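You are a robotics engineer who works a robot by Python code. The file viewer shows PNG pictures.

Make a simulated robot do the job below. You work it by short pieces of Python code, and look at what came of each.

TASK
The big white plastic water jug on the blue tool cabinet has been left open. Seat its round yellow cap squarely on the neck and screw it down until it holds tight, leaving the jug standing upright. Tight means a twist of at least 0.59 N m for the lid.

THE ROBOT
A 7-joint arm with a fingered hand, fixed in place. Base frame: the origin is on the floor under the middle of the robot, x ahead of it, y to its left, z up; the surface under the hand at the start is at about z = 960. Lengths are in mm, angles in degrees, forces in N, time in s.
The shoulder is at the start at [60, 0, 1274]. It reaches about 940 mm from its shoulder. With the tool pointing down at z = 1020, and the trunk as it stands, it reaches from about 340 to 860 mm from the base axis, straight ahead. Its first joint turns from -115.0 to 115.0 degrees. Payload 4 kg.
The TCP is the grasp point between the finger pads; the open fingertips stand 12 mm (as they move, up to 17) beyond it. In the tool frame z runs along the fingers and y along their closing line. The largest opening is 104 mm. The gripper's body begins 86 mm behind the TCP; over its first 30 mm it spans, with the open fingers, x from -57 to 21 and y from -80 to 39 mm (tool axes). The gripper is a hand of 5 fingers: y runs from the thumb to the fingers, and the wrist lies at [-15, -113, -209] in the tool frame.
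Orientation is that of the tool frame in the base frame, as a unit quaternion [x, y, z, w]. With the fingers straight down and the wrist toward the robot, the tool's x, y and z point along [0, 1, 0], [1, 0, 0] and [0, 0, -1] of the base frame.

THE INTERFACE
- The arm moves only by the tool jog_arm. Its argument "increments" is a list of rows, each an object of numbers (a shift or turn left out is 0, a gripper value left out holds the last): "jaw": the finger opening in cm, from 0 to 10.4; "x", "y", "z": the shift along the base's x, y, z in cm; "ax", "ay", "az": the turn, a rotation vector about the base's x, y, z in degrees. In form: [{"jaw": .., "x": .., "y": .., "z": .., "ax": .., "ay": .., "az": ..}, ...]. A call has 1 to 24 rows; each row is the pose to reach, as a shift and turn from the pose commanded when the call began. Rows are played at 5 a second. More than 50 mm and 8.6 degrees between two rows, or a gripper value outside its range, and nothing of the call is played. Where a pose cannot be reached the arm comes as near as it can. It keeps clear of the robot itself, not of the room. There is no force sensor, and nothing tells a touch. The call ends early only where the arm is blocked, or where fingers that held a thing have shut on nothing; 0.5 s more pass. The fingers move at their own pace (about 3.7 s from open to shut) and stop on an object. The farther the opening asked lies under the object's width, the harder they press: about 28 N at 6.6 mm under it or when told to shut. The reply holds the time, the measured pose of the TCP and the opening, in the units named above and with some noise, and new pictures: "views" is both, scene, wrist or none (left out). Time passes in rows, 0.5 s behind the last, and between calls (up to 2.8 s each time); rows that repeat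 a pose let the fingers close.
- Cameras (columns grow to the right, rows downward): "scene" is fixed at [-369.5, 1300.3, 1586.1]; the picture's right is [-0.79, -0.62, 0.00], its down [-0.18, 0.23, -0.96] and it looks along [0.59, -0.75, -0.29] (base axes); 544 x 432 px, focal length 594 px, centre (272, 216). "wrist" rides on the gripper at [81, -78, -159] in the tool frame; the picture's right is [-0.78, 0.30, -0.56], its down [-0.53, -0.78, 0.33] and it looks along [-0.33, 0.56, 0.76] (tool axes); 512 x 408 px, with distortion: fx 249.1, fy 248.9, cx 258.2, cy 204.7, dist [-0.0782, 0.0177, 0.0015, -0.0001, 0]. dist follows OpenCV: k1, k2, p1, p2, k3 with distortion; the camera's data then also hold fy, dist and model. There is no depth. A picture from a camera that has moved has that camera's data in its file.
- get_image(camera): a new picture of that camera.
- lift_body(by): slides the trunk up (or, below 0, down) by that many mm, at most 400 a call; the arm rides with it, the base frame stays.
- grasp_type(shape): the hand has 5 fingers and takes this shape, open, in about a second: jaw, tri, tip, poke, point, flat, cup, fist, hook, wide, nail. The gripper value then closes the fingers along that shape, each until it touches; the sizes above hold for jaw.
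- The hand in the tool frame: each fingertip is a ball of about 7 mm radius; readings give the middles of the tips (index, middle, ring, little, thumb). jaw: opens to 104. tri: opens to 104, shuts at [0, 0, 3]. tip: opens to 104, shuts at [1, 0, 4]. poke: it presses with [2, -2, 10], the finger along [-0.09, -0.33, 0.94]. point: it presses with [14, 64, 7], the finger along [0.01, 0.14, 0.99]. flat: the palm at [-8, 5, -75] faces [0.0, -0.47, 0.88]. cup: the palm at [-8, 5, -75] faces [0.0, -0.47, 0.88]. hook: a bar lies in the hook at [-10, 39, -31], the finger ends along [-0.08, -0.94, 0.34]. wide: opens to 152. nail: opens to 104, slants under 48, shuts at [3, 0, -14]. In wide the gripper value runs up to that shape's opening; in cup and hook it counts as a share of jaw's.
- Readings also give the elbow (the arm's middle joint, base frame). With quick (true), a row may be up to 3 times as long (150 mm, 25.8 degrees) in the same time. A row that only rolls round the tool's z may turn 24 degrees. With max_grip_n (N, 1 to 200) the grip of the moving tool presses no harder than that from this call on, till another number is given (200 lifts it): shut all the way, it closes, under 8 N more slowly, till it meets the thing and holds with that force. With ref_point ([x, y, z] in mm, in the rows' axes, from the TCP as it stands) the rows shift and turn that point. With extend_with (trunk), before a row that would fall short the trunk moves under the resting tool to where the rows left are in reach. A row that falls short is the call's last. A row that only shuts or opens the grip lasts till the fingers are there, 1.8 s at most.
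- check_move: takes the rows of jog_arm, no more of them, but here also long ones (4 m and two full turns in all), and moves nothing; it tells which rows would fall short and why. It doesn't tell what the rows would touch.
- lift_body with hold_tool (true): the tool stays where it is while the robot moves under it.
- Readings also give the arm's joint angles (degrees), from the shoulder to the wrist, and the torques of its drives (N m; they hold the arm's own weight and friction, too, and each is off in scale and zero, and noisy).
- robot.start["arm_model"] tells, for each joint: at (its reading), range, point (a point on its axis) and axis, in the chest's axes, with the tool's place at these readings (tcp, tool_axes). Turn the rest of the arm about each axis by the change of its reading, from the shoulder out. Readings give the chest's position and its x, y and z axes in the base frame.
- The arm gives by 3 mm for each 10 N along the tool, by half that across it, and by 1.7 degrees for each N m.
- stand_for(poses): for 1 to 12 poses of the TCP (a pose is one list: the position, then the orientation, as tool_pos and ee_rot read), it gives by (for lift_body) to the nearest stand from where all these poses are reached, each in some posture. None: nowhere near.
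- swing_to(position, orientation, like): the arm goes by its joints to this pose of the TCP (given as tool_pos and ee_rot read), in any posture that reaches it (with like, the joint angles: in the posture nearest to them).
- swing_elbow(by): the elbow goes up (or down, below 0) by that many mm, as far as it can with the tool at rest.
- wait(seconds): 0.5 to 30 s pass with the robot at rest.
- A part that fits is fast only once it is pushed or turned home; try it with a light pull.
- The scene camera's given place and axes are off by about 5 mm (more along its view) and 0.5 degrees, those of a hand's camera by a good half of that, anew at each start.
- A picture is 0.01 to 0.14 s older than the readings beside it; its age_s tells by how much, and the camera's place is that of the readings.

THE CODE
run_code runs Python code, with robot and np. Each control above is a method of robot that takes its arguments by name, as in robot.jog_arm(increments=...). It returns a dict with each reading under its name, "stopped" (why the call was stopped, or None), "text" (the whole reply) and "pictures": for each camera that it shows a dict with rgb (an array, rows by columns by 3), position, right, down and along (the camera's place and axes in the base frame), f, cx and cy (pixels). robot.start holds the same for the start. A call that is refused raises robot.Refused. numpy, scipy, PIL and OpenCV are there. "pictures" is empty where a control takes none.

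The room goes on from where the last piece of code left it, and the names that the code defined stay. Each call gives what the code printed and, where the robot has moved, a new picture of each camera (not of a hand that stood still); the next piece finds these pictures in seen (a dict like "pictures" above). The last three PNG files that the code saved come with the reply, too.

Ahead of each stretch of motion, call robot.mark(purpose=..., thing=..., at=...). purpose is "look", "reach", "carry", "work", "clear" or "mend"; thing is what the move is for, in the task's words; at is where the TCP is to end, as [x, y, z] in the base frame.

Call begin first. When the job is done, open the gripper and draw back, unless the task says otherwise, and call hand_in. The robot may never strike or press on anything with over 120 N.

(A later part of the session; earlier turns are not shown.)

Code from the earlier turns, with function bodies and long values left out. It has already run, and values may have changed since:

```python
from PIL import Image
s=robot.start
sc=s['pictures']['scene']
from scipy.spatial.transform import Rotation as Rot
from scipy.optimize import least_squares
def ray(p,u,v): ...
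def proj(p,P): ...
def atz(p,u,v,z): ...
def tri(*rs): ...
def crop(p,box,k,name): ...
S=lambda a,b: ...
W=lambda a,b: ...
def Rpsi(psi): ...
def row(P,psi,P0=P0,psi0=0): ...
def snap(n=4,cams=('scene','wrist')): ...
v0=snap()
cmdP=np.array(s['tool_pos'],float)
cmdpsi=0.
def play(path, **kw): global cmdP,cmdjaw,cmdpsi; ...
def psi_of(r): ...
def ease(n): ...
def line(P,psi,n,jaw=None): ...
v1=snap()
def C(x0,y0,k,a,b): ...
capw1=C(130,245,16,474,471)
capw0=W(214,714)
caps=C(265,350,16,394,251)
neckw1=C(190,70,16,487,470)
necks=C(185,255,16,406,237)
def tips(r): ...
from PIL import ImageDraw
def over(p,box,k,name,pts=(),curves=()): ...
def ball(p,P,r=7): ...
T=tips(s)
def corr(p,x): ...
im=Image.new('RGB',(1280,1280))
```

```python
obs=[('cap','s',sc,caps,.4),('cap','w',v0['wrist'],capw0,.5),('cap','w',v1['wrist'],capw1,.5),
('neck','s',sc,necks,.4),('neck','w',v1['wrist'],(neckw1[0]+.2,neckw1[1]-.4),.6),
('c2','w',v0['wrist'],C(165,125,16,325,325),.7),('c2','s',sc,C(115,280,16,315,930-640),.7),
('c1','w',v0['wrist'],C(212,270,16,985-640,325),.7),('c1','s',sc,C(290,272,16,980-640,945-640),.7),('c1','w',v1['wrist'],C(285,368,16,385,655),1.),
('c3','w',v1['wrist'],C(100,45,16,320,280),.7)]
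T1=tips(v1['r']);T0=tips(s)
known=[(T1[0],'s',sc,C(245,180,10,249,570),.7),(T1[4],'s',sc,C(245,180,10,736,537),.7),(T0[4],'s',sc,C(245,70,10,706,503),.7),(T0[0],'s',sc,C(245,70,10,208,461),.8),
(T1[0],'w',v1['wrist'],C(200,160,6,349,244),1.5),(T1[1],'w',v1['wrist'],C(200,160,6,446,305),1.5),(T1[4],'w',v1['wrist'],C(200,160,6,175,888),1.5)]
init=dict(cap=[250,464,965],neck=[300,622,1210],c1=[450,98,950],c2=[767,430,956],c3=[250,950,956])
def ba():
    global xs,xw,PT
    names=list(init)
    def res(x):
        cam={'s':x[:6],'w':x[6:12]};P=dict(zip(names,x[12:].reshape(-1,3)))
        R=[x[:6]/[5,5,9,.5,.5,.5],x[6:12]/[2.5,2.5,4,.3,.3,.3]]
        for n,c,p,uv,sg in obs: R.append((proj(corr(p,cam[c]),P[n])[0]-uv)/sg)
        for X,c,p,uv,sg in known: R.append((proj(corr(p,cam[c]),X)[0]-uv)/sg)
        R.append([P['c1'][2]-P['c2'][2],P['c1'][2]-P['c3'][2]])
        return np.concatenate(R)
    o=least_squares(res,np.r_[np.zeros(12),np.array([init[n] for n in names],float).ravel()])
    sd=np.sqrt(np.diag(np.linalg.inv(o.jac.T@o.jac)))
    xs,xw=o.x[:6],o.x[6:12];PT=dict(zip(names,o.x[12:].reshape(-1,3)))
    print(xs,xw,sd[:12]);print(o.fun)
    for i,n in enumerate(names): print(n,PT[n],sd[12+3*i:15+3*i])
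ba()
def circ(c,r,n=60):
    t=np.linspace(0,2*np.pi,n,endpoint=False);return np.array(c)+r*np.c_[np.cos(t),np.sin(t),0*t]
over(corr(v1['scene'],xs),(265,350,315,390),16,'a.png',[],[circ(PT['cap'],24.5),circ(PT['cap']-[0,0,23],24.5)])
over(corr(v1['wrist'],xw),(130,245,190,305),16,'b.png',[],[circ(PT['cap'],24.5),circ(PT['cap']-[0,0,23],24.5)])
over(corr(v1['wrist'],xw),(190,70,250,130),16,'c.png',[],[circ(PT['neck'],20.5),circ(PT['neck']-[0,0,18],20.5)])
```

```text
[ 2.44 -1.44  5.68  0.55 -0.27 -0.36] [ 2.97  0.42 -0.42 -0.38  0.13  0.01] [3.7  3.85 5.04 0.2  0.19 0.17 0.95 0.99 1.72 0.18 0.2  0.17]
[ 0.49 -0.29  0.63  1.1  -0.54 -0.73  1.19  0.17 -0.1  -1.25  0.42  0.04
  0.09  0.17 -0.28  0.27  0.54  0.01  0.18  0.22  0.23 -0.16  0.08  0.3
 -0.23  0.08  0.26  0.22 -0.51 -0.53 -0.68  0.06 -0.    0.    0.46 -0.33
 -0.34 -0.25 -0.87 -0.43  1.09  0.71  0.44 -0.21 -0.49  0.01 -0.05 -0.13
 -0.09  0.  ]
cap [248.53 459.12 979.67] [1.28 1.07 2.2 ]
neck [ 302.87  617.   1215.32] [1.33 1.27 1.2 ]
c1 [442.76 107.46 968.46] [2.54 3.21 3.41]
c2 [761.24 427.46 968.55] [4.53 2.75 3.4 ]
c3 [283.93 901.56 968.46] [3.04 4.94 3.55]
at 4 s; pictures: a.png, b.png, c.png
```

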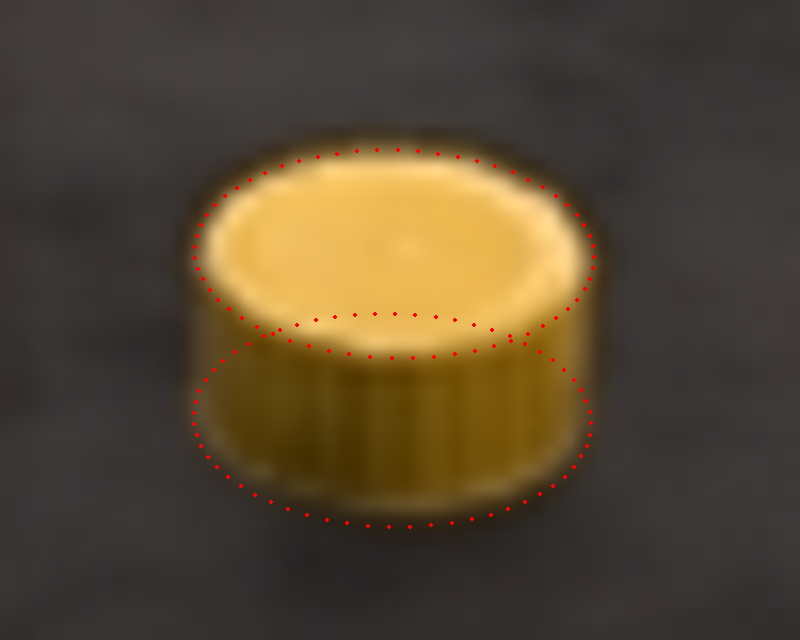

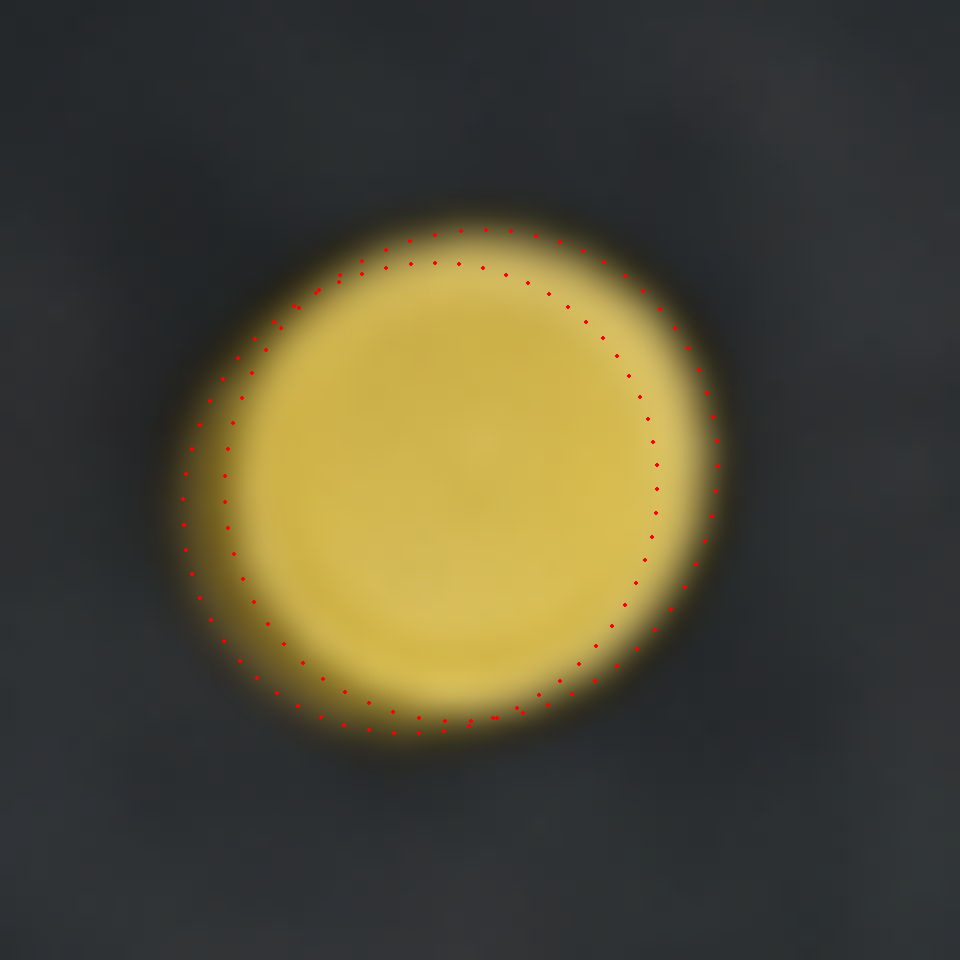

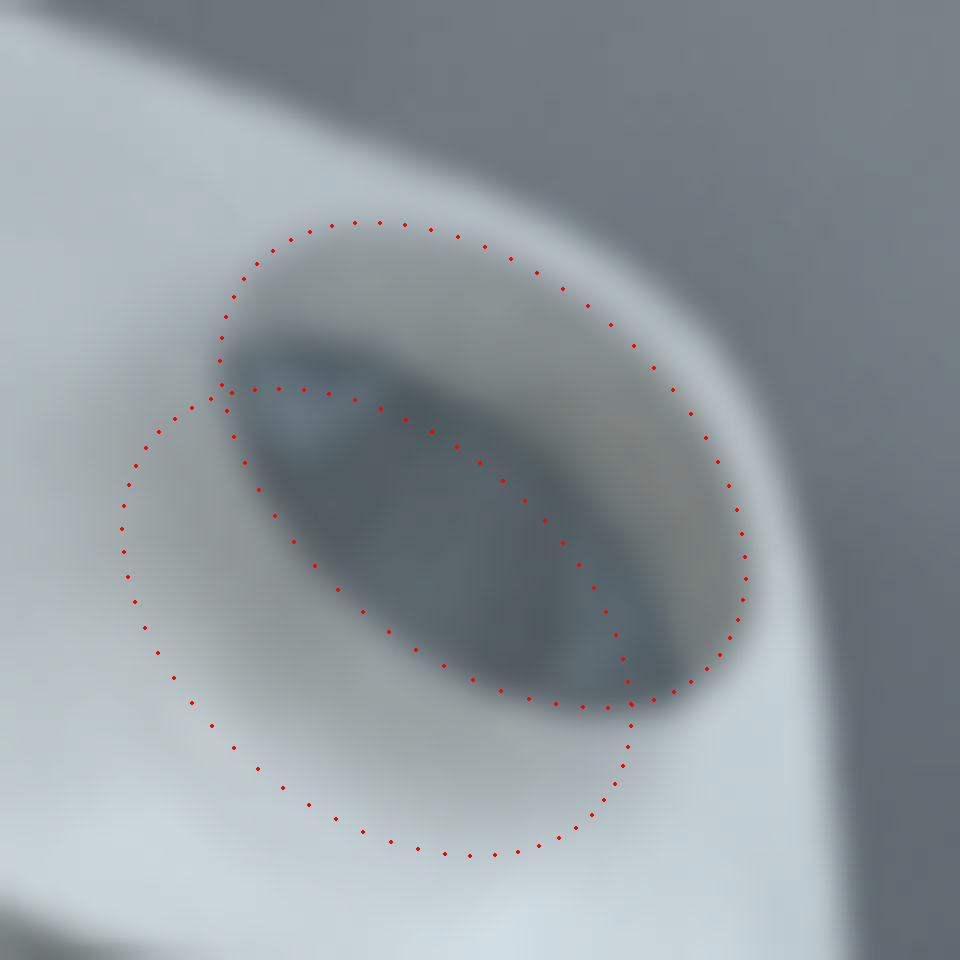

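```python
w1=corr(v1['wrist'],xw)
A=atz(w1,135,227,960);B=atz(w1,188,229,960);print(A,B)
n=np.cross(B-A,[0,0,1]);n/=np.linalg.norm(n);clr=abs((PT['cap']-A)@n);print('clearance',clr)
assert clr>72
r=play(line([249.2,461,1020],45,8,jaw=70))
v2=snap();v2['r']=r
over(corr(v2['wrist'],xw),(160,180,320,340),6,'a.png',tips(r)[[0,1,4]],[circ(PT['cap'],24.5),circ(PT['cap']-[0,0,21.5],24.5)])
over(corr(v2['scene'],xs),(245,300,345,390),10,'b.png',[],[ball(sc,t) for t in tips(r)[[0,1,4]]])
```

```text
[236.24 548.87 960.  ] [326.89 522.86 960.  ]
clearance 82.88057797250976
time_s: 6.1
tool_pos: [250.2, 459.6, 1020.3]
ee_rot: [0.383, 0.924, 0.0, -0.001]
grip_width: 71.4
shape: tri
fingertips: [[7.9, 42.0, 4.3], [-9.1, 41.6, 3.4], [-24.8, -7.3, -56.0], [-35.3, -8.3, -61.5], [-0.3, -42.2, 3.4]]
joint angles: [-67.3, 40.1, 5.5, 113.0, -112.2, 19.8, 133.2]
joint torques: [-0.38, -15.69, 1.6, -2.21, -0.39, 0.55, 0.15]
elbow: [147.3, 205.8, 1540.8]
joints allow a turn about the tool's z of: [170.0, -250.0]
trunk travel left (down, up): [-854.0, 136.0]
chest position: [1.5, 3.6, 1274.7]
chest axes: [[1.0, 0.0, -0.0005], [0.0, 1.0, -0.0022], [0.0005, 0.0022, 1.0]]
stopped None cmd [ 249.2  461.  1020. ] 45.0 psi 44.97181521768434
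at 6 s; pictures: scene, wrist, a.png, b.png
```

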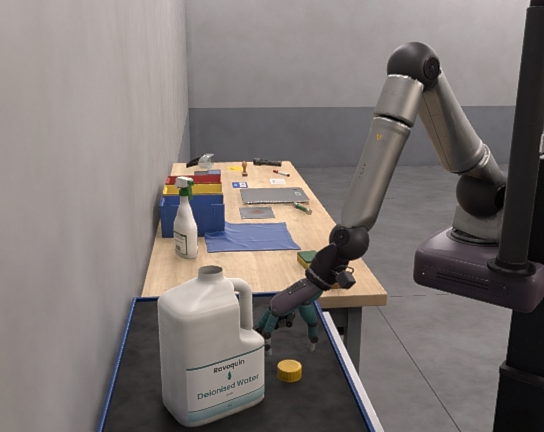

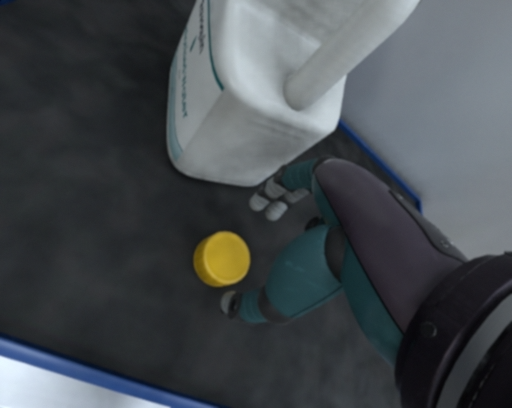

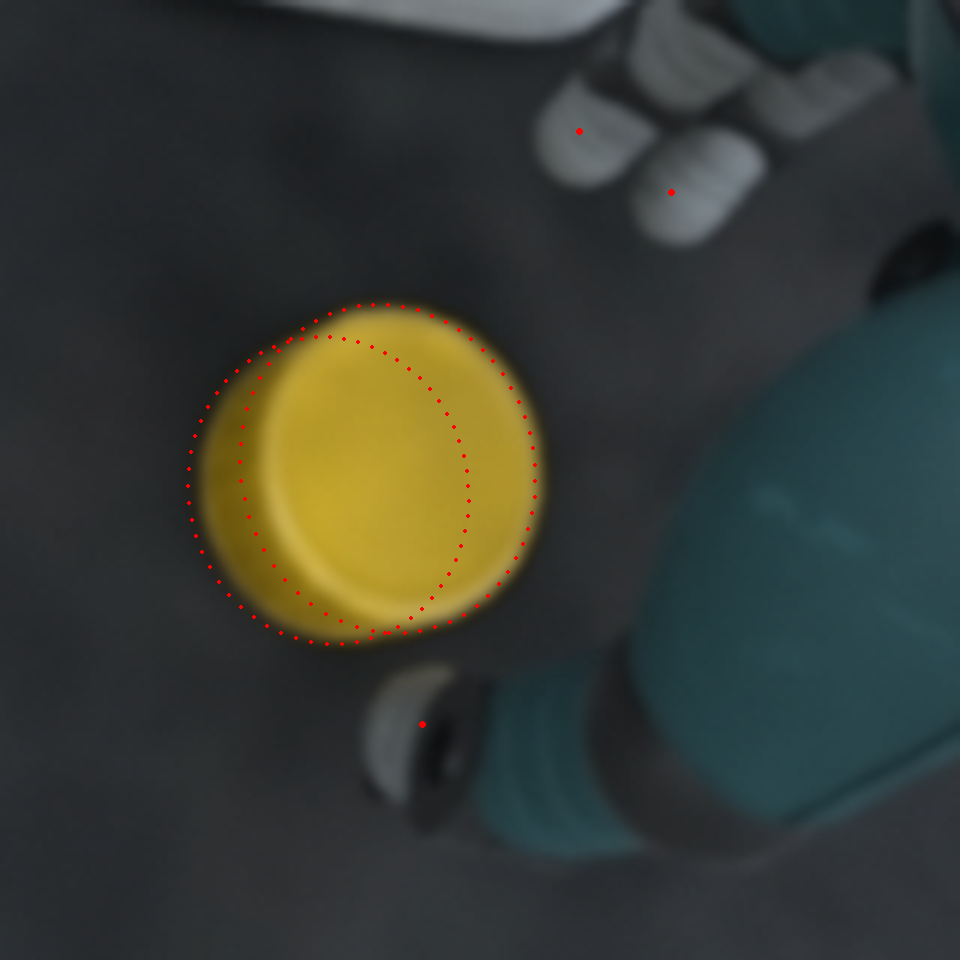

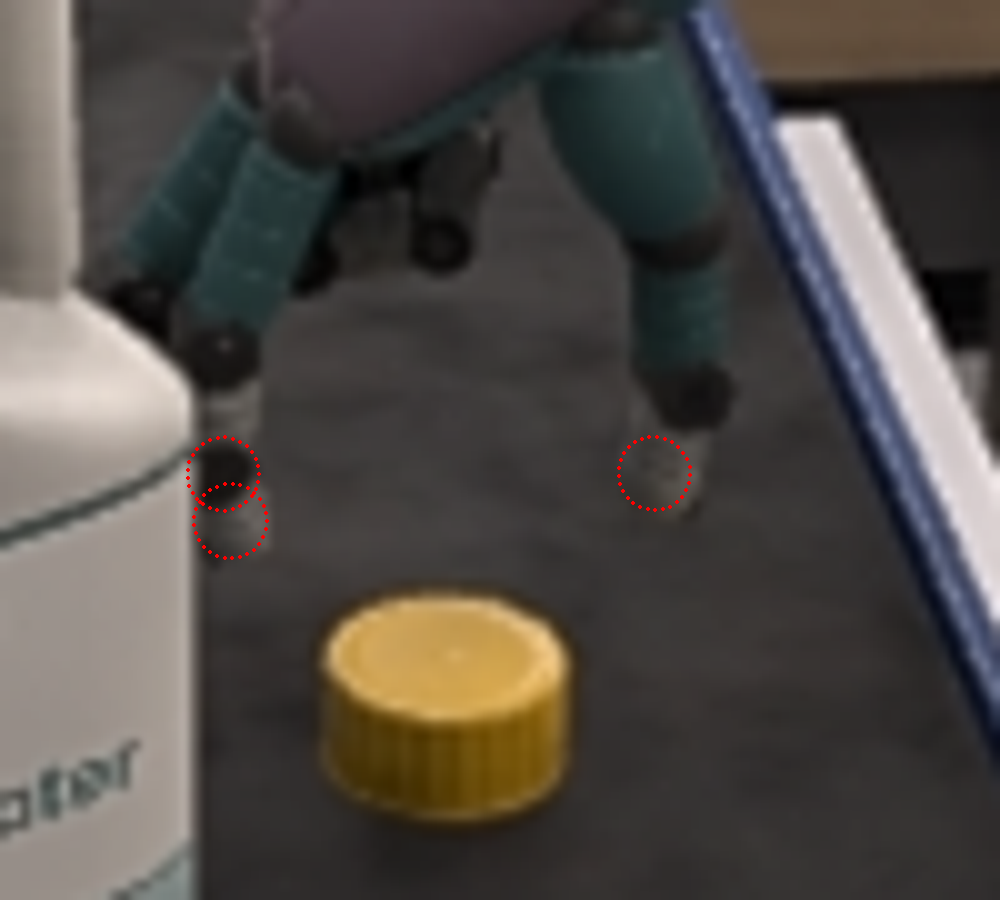

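```python
obs.append(('cap','w',v2['wrist'],C(160,180,6,397,468),.8))
T2=tips(v2['r'])
known+= [(T2[0],'s',sc,C(245,300,10,238,522),1.),(T2[4],'s',sc,C(245,300,10,664,480),1.)]
ba()
off=np.array(v2['r']['tool_pos'])-cmdP
G=np.r_[PT['cap'][:2],PT['cap'][2]-5.5]
robot.mark(purpose='reach',thing='yellow cap',at=[float(a) for a in G])
r=play(line(G-off,45,4))
r=play([(cmdP,45,0),(cmdP,45,0)],max_grip_n=15)
v3=snap();v3['r']=r
over(corr(v3['wrist'],xw),(180,180,340,340),6,'a.png',tips(r)[[0,1,4]],[circ(PT['cap'],24.5),circ(PT['cap']-[0,0,21.5],24.5)])
over(corr(v3['scene'],xs),(245,310,345,400),10,'b.png',tips(r)[[0,1,4]],[])
```

```text
[ 2.26 -1.28  6.37  0.56 -0.27 -0.32] [ 2.96  0.24 -0.31 -0.38  0.17  0.01] [3.68 3.74 3.47 0.19 0.18 0.15 0.83 0.94 1.7  0.17 0.18 0.16]
[ 0.45 -0.26  0.71  1.12 -0.54 -0.64  1.19  0.1  -0.08 -1.28  0.55  0.02
  0.38  0.29 -0.3   0.2   0.65  0.35  0.21  0.24  0.26 -0.18  0.12  0.22
 -0.18  0.16  0.19  0.14 -0.44 -0.58 -0.66  0.1  -0.    0.    0.08 -0.44
  0.58 -0.25 -0.18 -0.23 -0.84 -0.49  1.07  0.71  0.34 -0.1  -0.59  0.12
 -0.17  0.05 -0.58  0.05 -0.78 -0.55 -0.11  0.  ]
cap [248.91 458.86 979.59] [1.07 0.78 1.56]
neck [ 303.03  617.   1215.47] [1.22 1.15 1.09]
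c1 [443.12 107.27 968.59] [2.39 3.07 2.98]
c2 [761.72 427.06 968.7 ] [3.99 2.61 2.97]
c3 [284.31 901.37 968.59] [2.89 4.32 3.14]
time_s: 7.3
tool_pos: [247.0, 457.5, 974.7]
ee_rot: [0.383, 0.924, 0.001, -0.001]
grip_width: 71.4
shape: tri
fingertips: [[7.9, 42.0, 4.3], [-9.1, 41.6, 3.4], [-24.8, -7.3, -56.0], [-35.3, -8.3, -61.5], [-0.3, -42.2, 3.4]]
joint angles: [-63.1, 47.9, 10.6, 111.8, -124.1, 25.7, 142.9]
joint torques: [-0.34, -16.84, 2.31, -1.78, -0.43, 0.64, 0.18]
elbow: [177.4, 229.2, 1509.4]
joints allow a turn about the tool's z of: [170.0, -260.0]
trunk travel left (down, up): [-854.0, 136.0]
chest position: [1.7, 3.7, 1274.7]
chest axes: [[1.0, 0.0, -0.0007], [0.0, 1.0, -0.0023], [0.0007, 0.0023, 1.0]]
stopped None cmd [247.91 460.26 973.79] 45.0 psi 44.97169375157962
time_s: 10.0
tool_pos: [246.9, 457.3, 974.6]
ee_rot: [0.383, 0.924, 0.0, -0.001]
grip_width: 38.2
shape: tri
fingertips: [[8.9, 25.2, 5.0], [-9.1, 23.6, 4.5], [-24.4, -6.8, -62.6], [-35.7, -7.4, -69.0], [0.0, -30.9, 2.9]]
joint angles: [-63.1, 47.9, 10.6, 111.8, -124.0, 25.7, 142.9]
joint torques: [-0.73, -17.27, 1.92, -1.72, -0.34, 0.56, 0.14]
elbow: [177.4, 229.2, 1509.4]
joints allow a turn about the tool's z of: [170.0, -260.0]
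trunk travel left (down, up): [-854.0, 136.0]
chest position: [1.6, 3.6, 1274.7]
chest axes: [[1.0, 0.0, -0.0006], [0.0, 1.0, -0.0022], [0.0006, 0.0022, 1.0]]
stopped None cmd [247.91 460.26 973.79] 45 psi 44.97181521768434
at 10 s; pictures: scene, wrist, a.png, b.png
```

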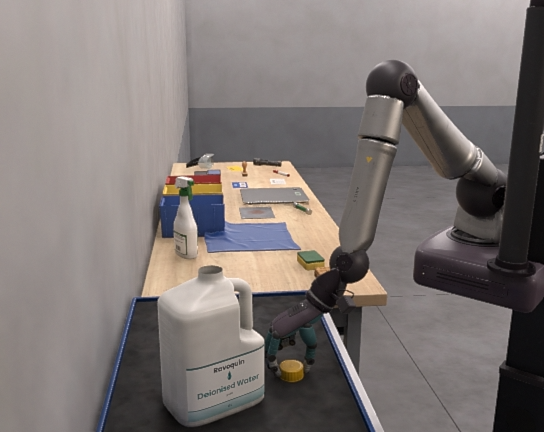

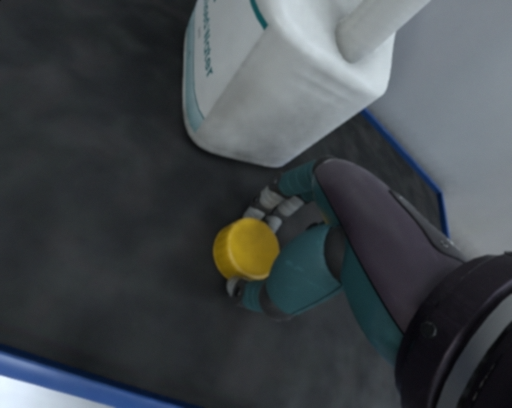

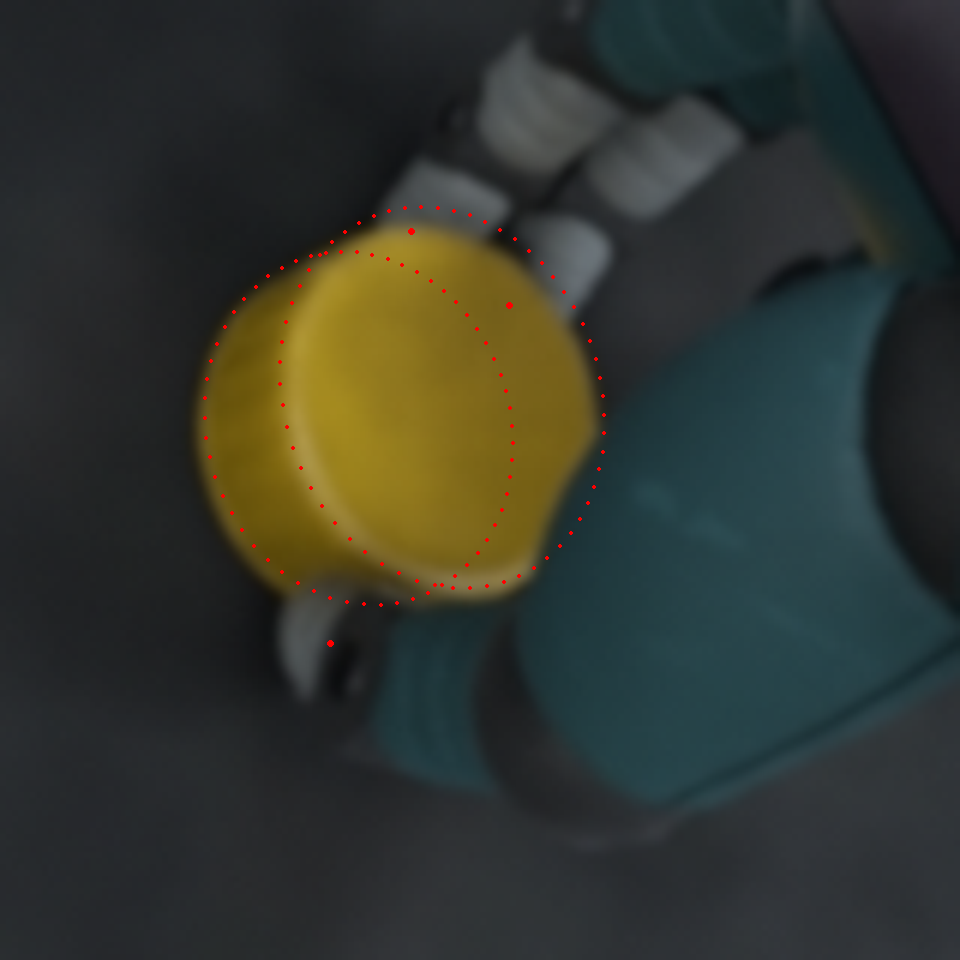

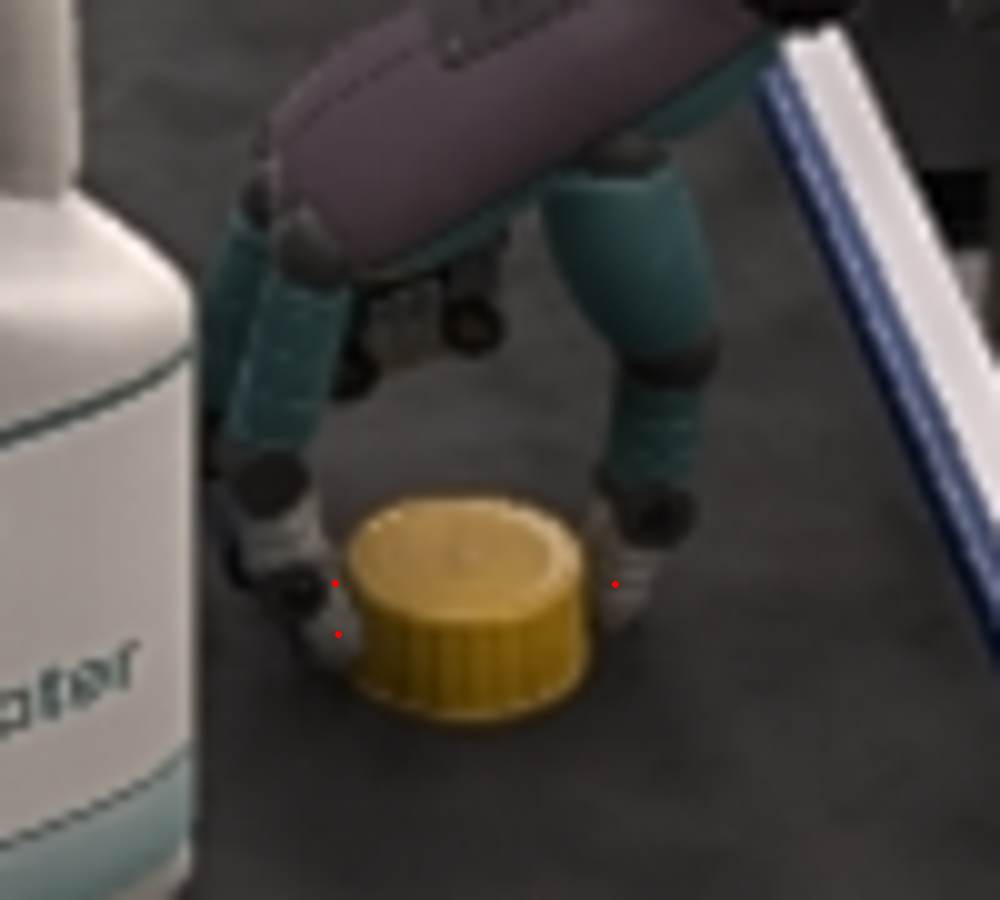

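```python
H=np.array([303.,618,1252]);N=16
cp=[cmdP.copy(),np.array([244,448,1150.]),np.array([235,425,1300.]),np.array([298,600,1290.]),H]
from math import comb
bez=lambda t:sum(comb(4,i)*t**i*(1-t)**(4-i)*cp[i] for i in range(5))
ts=ease(N);ps=np.cumsum(np.array([1,2,4,5,6,7,7.5,7.5,7.5,7.5,7.5,7.5,7,6,4.5,2.5]));ps=45+90*ps/ps[-1]
path=[(bez(t),p,None) for t,p in zip(ts,ps)]
pp=np.array([cmdP]+[a[0] for a in path]);print(np.c_[pp[1:],ps,np.linalg.norm(np.diff(pp,axis=0),axis=1)])
ck=robot.check_move(increments=[row(P,p,cmdP,cmdpsi) for P,p,_ in path]+[row([303,617,1212],p,cmdP,cmdpsi) for p in (135,90,45,-15)])['text'];print(ck)
assert 'would fall short' not in ck
robot.mark(purpose='carry',thing='yellow cap',at=[303,617,1220])
r=play(path)
v4=snap();v4['r']=r
over(corr(v4['wrist'],xw),(170,180,330,340),6,'a.png',[],[circ(PT['neck'],21)])
over(corr(v4['scene'],xs),(170,215,260,305),11,'b.png',tips(r)[[0,1,4]],[])
```

```text
[[ 247.31  458.4   999.53   46.     25.82]
 [ 246.56  456.15 1031.57   48.     32.13]
 [ 245.89  454.21 1067.95   52.     36.44]
 [ 245.71  453.68 1106.44   57.     38.49]
 [ 246.47  455.88 1144.67   63.     38.3 ]
 [ 248.64  462.05 1180.35   70.     36.27]
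 [ 252.48  472.98 1211.48   77.5    33.22]
 [ 258.06  488.77 1236.61   85.     30.2 ]
 [ 265.09  508.66 1254.95   92.5    27.96]
 [ 273.02  531.15 1266.45  100.     26.47]
 [ 281.12  554.14 1271.74  107.5    24.95]
 [ 288.58  575.45 1271.97  115.     22.58]
 [ 294.74  593.16 1268.63  122.     19.05]
 [ 299.16  606.12 1263.28  128.     14.7 ]
 [ 301.82  614.14 1257.35  132.5    10.32]
 [ 303.    618.   1252.    135.      6.7 ]]
every row is in reach
fingertips at the last pose, as now bent (base frame): [[329.0, 617.0, 1208.0], [323.0, 600.0, 1208.0], [289.0, 593.0, 1275.0], [286.0, 582.0, 1281.0], [273.0, 623.0, 1209.0]]
time_s: 14.6
tool_pos: [302.6, 616.2, 1251.4]
ee_rot: [-0.383, 0.924, 0.0, -0.002]
grip_width: 37.9
shape: tri
fingertips: [[7.8, 25.8, 4.1], [-9.1, 23.6, 4.5], [-24.2, -4.1, -65.6], [-37.2, -5.8, -70.2], [0.3, -31.2, 4.4]]
joint angles: [-40.5, 66.0, 69.6, 37.1, -27.7, 78.7, -60.7]
joint torques: [-0.31, -24.13, 6.63, -2.07, 1.05, -0.37, 0.15]
elbow: [302.1, 210.3, 1415.3]
joints allow a turn about the tool's z of: [160.0, -10.0]
trunk travel left (down, up): [-854.0, 136.0]
chest position: [1.6, 3.3, 1275.0]
chest axes: [[1.0, 0.0, -0.0013], [0.0, 1.0, -0.0025], [0.0013, 0.0025, 1.0]]
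stopped None cmd [ 303.  618. 1252.] 135.0 psi 135.02806323670106
at 15 s; pictures: scene, wrist, a.png, b.png
```

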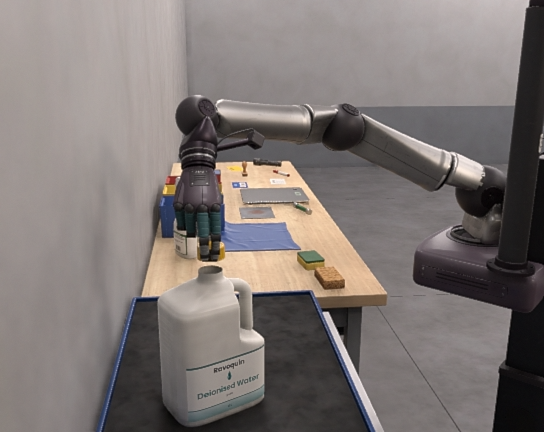

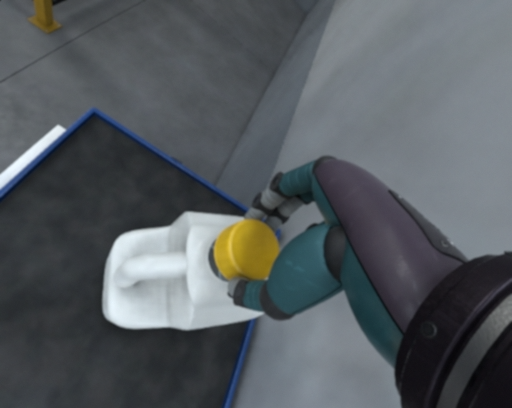

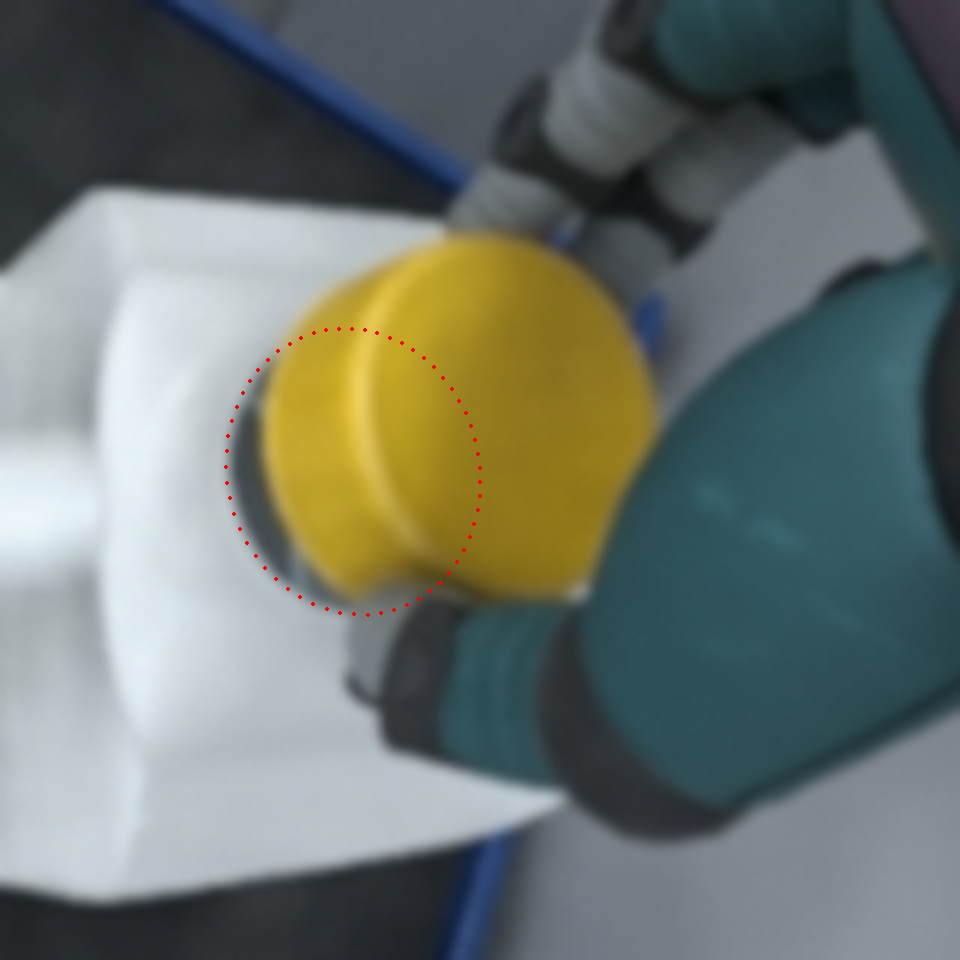

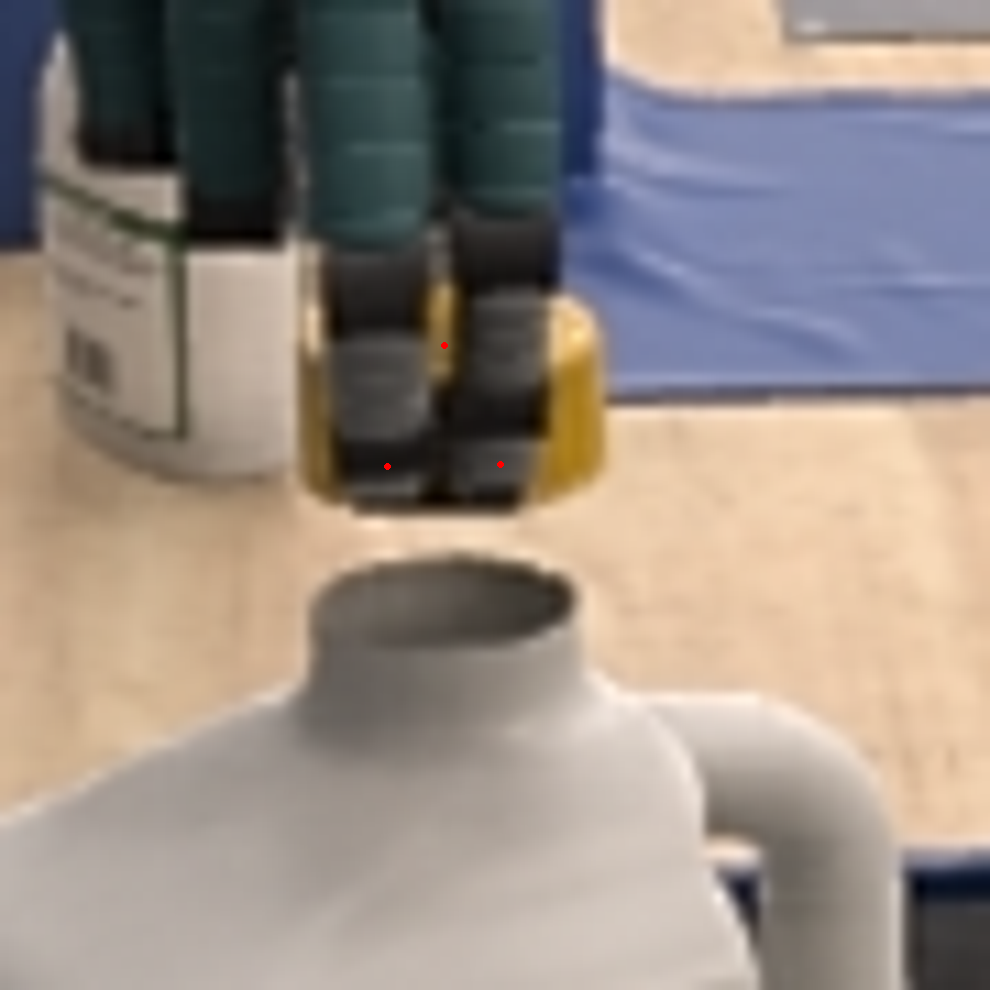

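```python
from scipy.ndimage import map_coordinates
from scipy.spatial import ConvexHull
def yedge(p,c,angs,rmax=45):
    im=p['rgb'].astype(float);Y=(im[...,0]+im[...,1])/2-im[...,2]
    out=[]
    for a in np.radians(angs):
        rr=np.arange(5,rmax,.1);u=c[0]+rr*np.cos(a);v=c[1]+rr*np.sin(a)
        y=map_coordinates(Y,[v,u],order=1);i=np.argmax(y<20)
        hi=y[max(i-35,0)];lo=y[min(i+25,len(y)-1)];j=max(i-35,0)+np.argmax(y[max(i-35,0):]<(hi+lo)/2)
        out.append((u[j],v[j]))
    return np.array(out)
def cappts(c,rad,h,tilt=(0,0)):
    P=np.vstack([circ([0,0,0],rad-1.2,120),circ([0,0,-1.2],rad,120),circ([0,0,-h],rad,120)])
    return Rot.from_rotvec(np.radians([tilt[0],tilt[1],0])).apply(P)+c
def sil(p,P,E):
    eq=ConvexHull(proj(p,P)).equations;return (E@eq[:,:2].T+eq[:,2]).max(1)
E2=yedge(v2['wrist'],(222,259),np.arange(0,360,8));E1=yedge(v1['wrist'],(158,275),np.arange(0,360,12),25);Es=yedge(v1['scene'],(289,370),np.arange(0,360,12),20)
f=lambda x:np.r_[sil(corr(v2['wrist'],xw),cappts(x[:3],x[3],x[4]),E2),sil(corr(v1['wrist'],xw),cappts(x[:3],x[3],x[4]),E1),sil(corr(sc,xs),cappts(x[:3],x[3],x[4]),Es)]
o=least_squares(f,np.r_[PT['cap'],24.5,21.5]);print(o.x,o.fun.std());RC,HC=o.x[3:];cap0=o.x[:3]
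an=np.arange(130,355,5)
for v in (v3,v4):
    E=yedge(v['wrist'],(247,249),an);p=corr(v['wrist'],xw);tp=np.array(v['r']['tool_pos']);Rt=Rot.from_quat(v['r']['ee_rot'])
    dz=cap0[2]-v3['r']['tool_pos'][2]
    o=least_squares(lambda x:sil(p,cappts(tp+[x[0],x[1],dz],RC,HC),E),[0,0],loss='soft_l1',f_scale=.3);print('level',o.x,o.fun.std(),'tool',Rt.inv().apply([*o.x,dz]))
    o=least_squares(lambda x:sil(p,cappts(tp+x[:3],RC,HC,x[3:]),E),[0,0,5,0,0],loss='soft_l1',f_scale=.3);print('free',o.x,o.fun.std(),'tool',Rt.inv().apply(o.x[:3]),Rt.inv().apply([*o.x[3:],0]))
Rr=Rot.from_rotvec(np.radians([*o.x[3:],0]))
cv=[Rr.apply(circ([0,0,-1],RC))+tp+o.x[:3],Rr.apply(circ([0,0,-HC],RC))+tp+o.x[:3]]
over(p,(195,205,295,305),10,'a.png',[],cv+[circ(PT['neck'],20.8)])
over(corr(v4['scene'],xs),(180,230,240,290),16,'b.png',[],cv+[circ(PT['neck'],21)])
crop(v4['wrist'],(195,230,245,290),16,'c.png')
```

```text
[249.63 458.99 981.41  23.96  22.62] 0.37180398494849665
level [-0.5  -0.01] 0.27699556552544197 tool [ 0.36 -0.37 -6.81]
free [-0.6  -0.11  4.88  1.85 -4.66] 0.224121686336674 tool [ 0.35 -0.5  -4.88] [-4.6  -1.98 -0.01]
level [0.4  0.24] 0.2798025287360592 tool [-0.42 -0.1  -6.82]
free [0.59 0.9  4.45 2.95 2.71] 0.10059412527699199 tool [-1.04  0.23 -4.46] [-4.01 -0.17 -0.02]
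at 15 s; pictures: a.png, b.png, c.png
```

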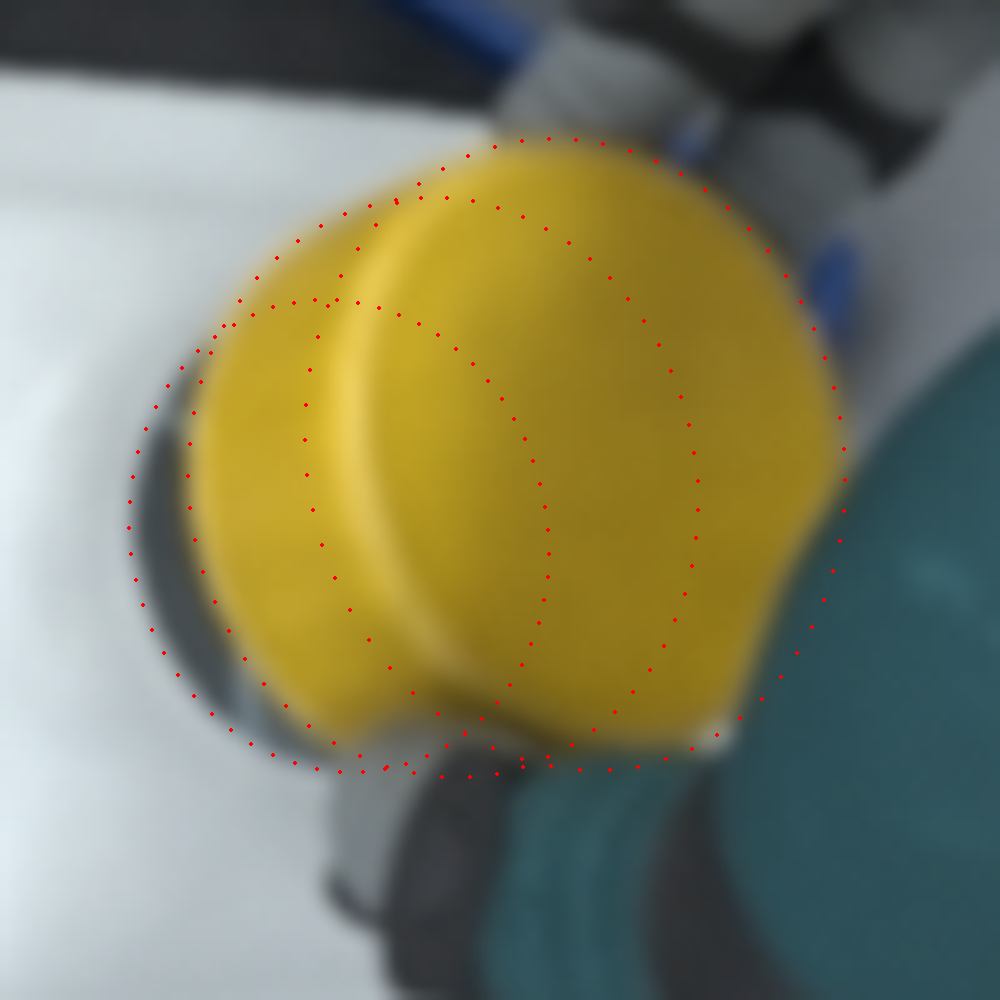

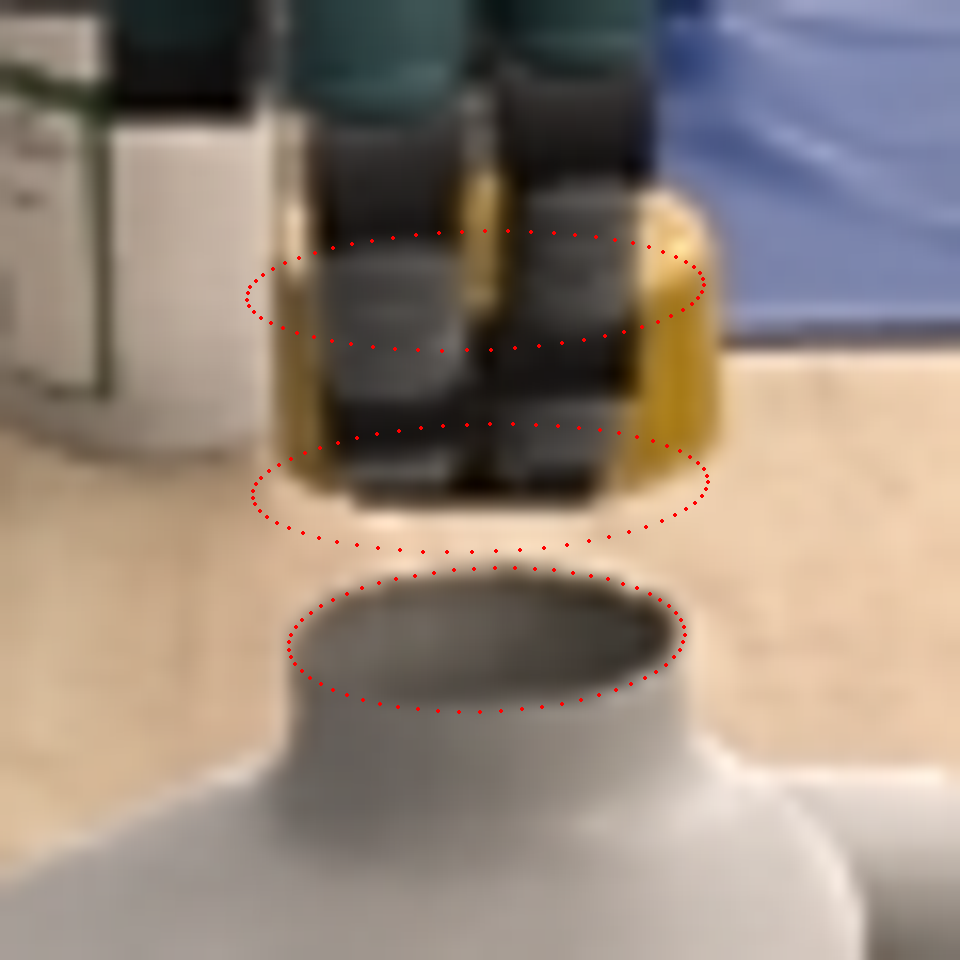

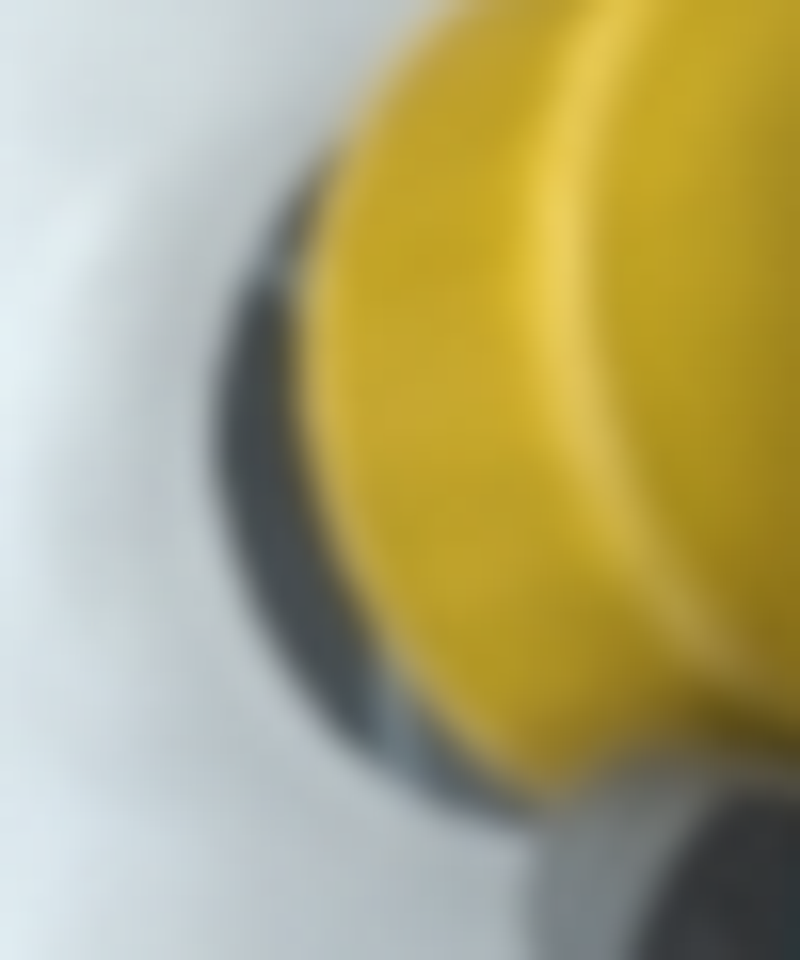

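```python
def cappts(c,rad,h,tilt=(0,0),e=2.):
    P=np.vstack([circ([0,0,0],rad-e,120),circ([0,0,-.3*e],rad-.3*e,120),circ([0,0,-e],rad,120),circ([0,0,-h],rad,120)])
    return Rot.from_rotvec(np.radians([tilt[0],tilt[1],0])).apply(P)+c
scc=corr(sc,xs)
Es4=np.array([C(180,230,16,*a) for a in [(271,320),(272,400),(722,350),(723,420),(655,188),(700,214),(320,491),(630,491),(690,468),(290,474)]])
E4=yedge(v4['wrist'],(247,249),an);w4=corr(v4['wrist'],xw);tp=np.array(v4['r']['tool_pos'])
for e in (1.5,2.5,3.5):
    f=lambda x:np.r_[sil(w4,cappts(tp+x[:3],x[5],x[6],x[3:5],e),E4),sil(scc,cappts(tp+x[:3],x[5],x[6],x[3:5],e),Es4),(x[6]-21.7)]
    o=least_squares(f,[0,0,6,0,0,24,22]);print(e,o.x,o.fun.std(),o.fun[-11:])
    f=lambda x:np.r_[sil(w4,cappts(tp+x[:3],x[3],x[4],(0,0),e),E4),sil(scc,cappts(tp+x[:3],x[3],x[4],(0,0),e),Es4),(x[4]-21.7)]
    o=least_squares(f,[0,0,6,24,22]);print('  level',o.x,o.fun.std(),o.fun[-11:])
En4=np.array([C(195,230,16,*a) for a in [(320,160),(260,245),(228,325),(212,430),(222,530),(255,620),(310,708),(375,770),(440,808),(510,830)]])
Ens=np.array([C(180,230,16,*a) for a in [(500,567),(680,630),(480,703),(298,645),(380,582),(620,582),(380,696),(600,688)]])
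En1=np.array([C(190,70,16,*a) for a in [(215,370),(270,262),(390,222),(560,272),(700,410),(758,580),(700,690),(600,718),(450,675),(290,545)]])
for use1 in (0,1):
    o=least_squares(lambda x:np.r_[sil(w4,circ(x[:3],x[3],120),En4),sil(scc,circ(x[:3],x[3],120),Ens),use1*sil(corr(v1['wrist'],xw),circ(x[:3],x[3],120),En1)],[303,617,1215,21]);print('neck',o.x,o.fun.std())
print(np.mean([robot.get_image(camera='wrist')['pictures']['wrist']['position'] for _ in range(3)],0),tp)
```

```text
1.5 [ 0.54 -1.18  8.52 -0.12  2.12 23.47 21.99] 0.12713731891024063 [-0.11  0.14  0.24  0.09  0.26  0.05  0.05  0.17  0.22  0.02  0.29]
  level [ 0.14 -1.29  8.64 23.48 21.95] 0.2126984995575003 [-0.02  0.08  0.24  0.22  0.23  0.06  0.22 -0.11  0.    0.21  0.25]
2.5 [ 0.58 -1.1   9.   -0.22  1.96 23.6  22.27] 0.15886857268272905 [-0.23  0.02  0.21  0.06  0.21  0.09  0.09  0.23  0.29  0.02  0.57]
  level [ 0.18 -1.23  9.11 23.61 22.23] 0.22406320588761247 [-0.14 -0.04  0.21  0.19  0.2   0.1   0.26 -0.03  0.07  0.21  0.53]
3.5 [ 0.61 -1.03  9.49 -0.28  1.79 23.73 22.54] 0.20967906744769696 [-0.35 -0.11  0.18  0.04  0.17  0.15  0.14  0.3   0.35  0.03  0.84]
  level [ 0.22 -1.16  9.56 23.74 22.47] 0.25246593368171016 [-0.27 -0.16  0.18  0.15  0.19  0.15  0.3   0.06  0.14  0.21  0.77]
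neck [ 303.13  616.71 1215.9    20.52] 0.09697530225558357
neck [ 303.15  616.77 1215.83   20.67] 0.2838039188837703
[ 300.3  504.7 1410.7] [ 302.6  616.2 1251.4]
at 15 s; pictures: none, as the robot has not moved
```

```python
NK=np.array([303.1,616.7,1215.9])
def rd(n=8):
    rs=[robot.get_image(camera='wrist') for _ in range(n)];return rs
print(robot.get_image(camera='wrist').keys())
robot.mark(purpose='carry',thing='yellow cap',at=[303,618,1217])
r=play(line([303.3,619.6,1236],135,2)+[(np.array([303.3,619.6,z]),135,None) for z in (1230,1226,1222,1220)])
def look(r):
    v=snap();v['r']=r
    over(corr(v['wrist'],xw),(170,180,330,340),6,'a.png',[],[])
    over(corr(v['scene'],xs),(170,225,260,315),11,'b.png',[],[circ(NK,21)])
    return v
v5=look(r)
```

```text
dict_keys(['stopped', 'text', 'taken', 'pictures'])
time_s: 16.1
tool_pos: [302.4, 618.0, 1225.3]
ee_rot: [-0.381, 0.925, 0.003, -0.002]
grip_width: 38.3
shape: tri
fingertips: [[7.8, 25.8, 4.1], [-9.1, 23.6, 4.5], [-24.2, -4.1, -65.6], [-37.2, -5.8, -70.2], [-1.0, -29.7, 2.8]]
joint angles: [-39.4, 67.6, 68.9, 40.0, -27.7, 75.2, -61.5]
joint torques: [-1.0, -17.11, 3.22, -1.11, -0.44, 0.12, 0.08]
elbow: [309.9, 205.5, 1407.0]
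joints allow a turn about the tool's z of: [160.0, -20.0]
trunk travel left (down, up): [-854.0, 136.0]
chest position: [1.5, 2.5, 1275.0]
chest axes: [[1.0, 0.0001, -0.001], [-0.0001, 1.0, -0.0019], [0.001, 0.0019, 1.0]]
stopped None cmd [ 303.3  619.6 1220. ] 135 psi 134.77244501803636
at 16 s; pictures: scene, wrist, a.png, b.png
```

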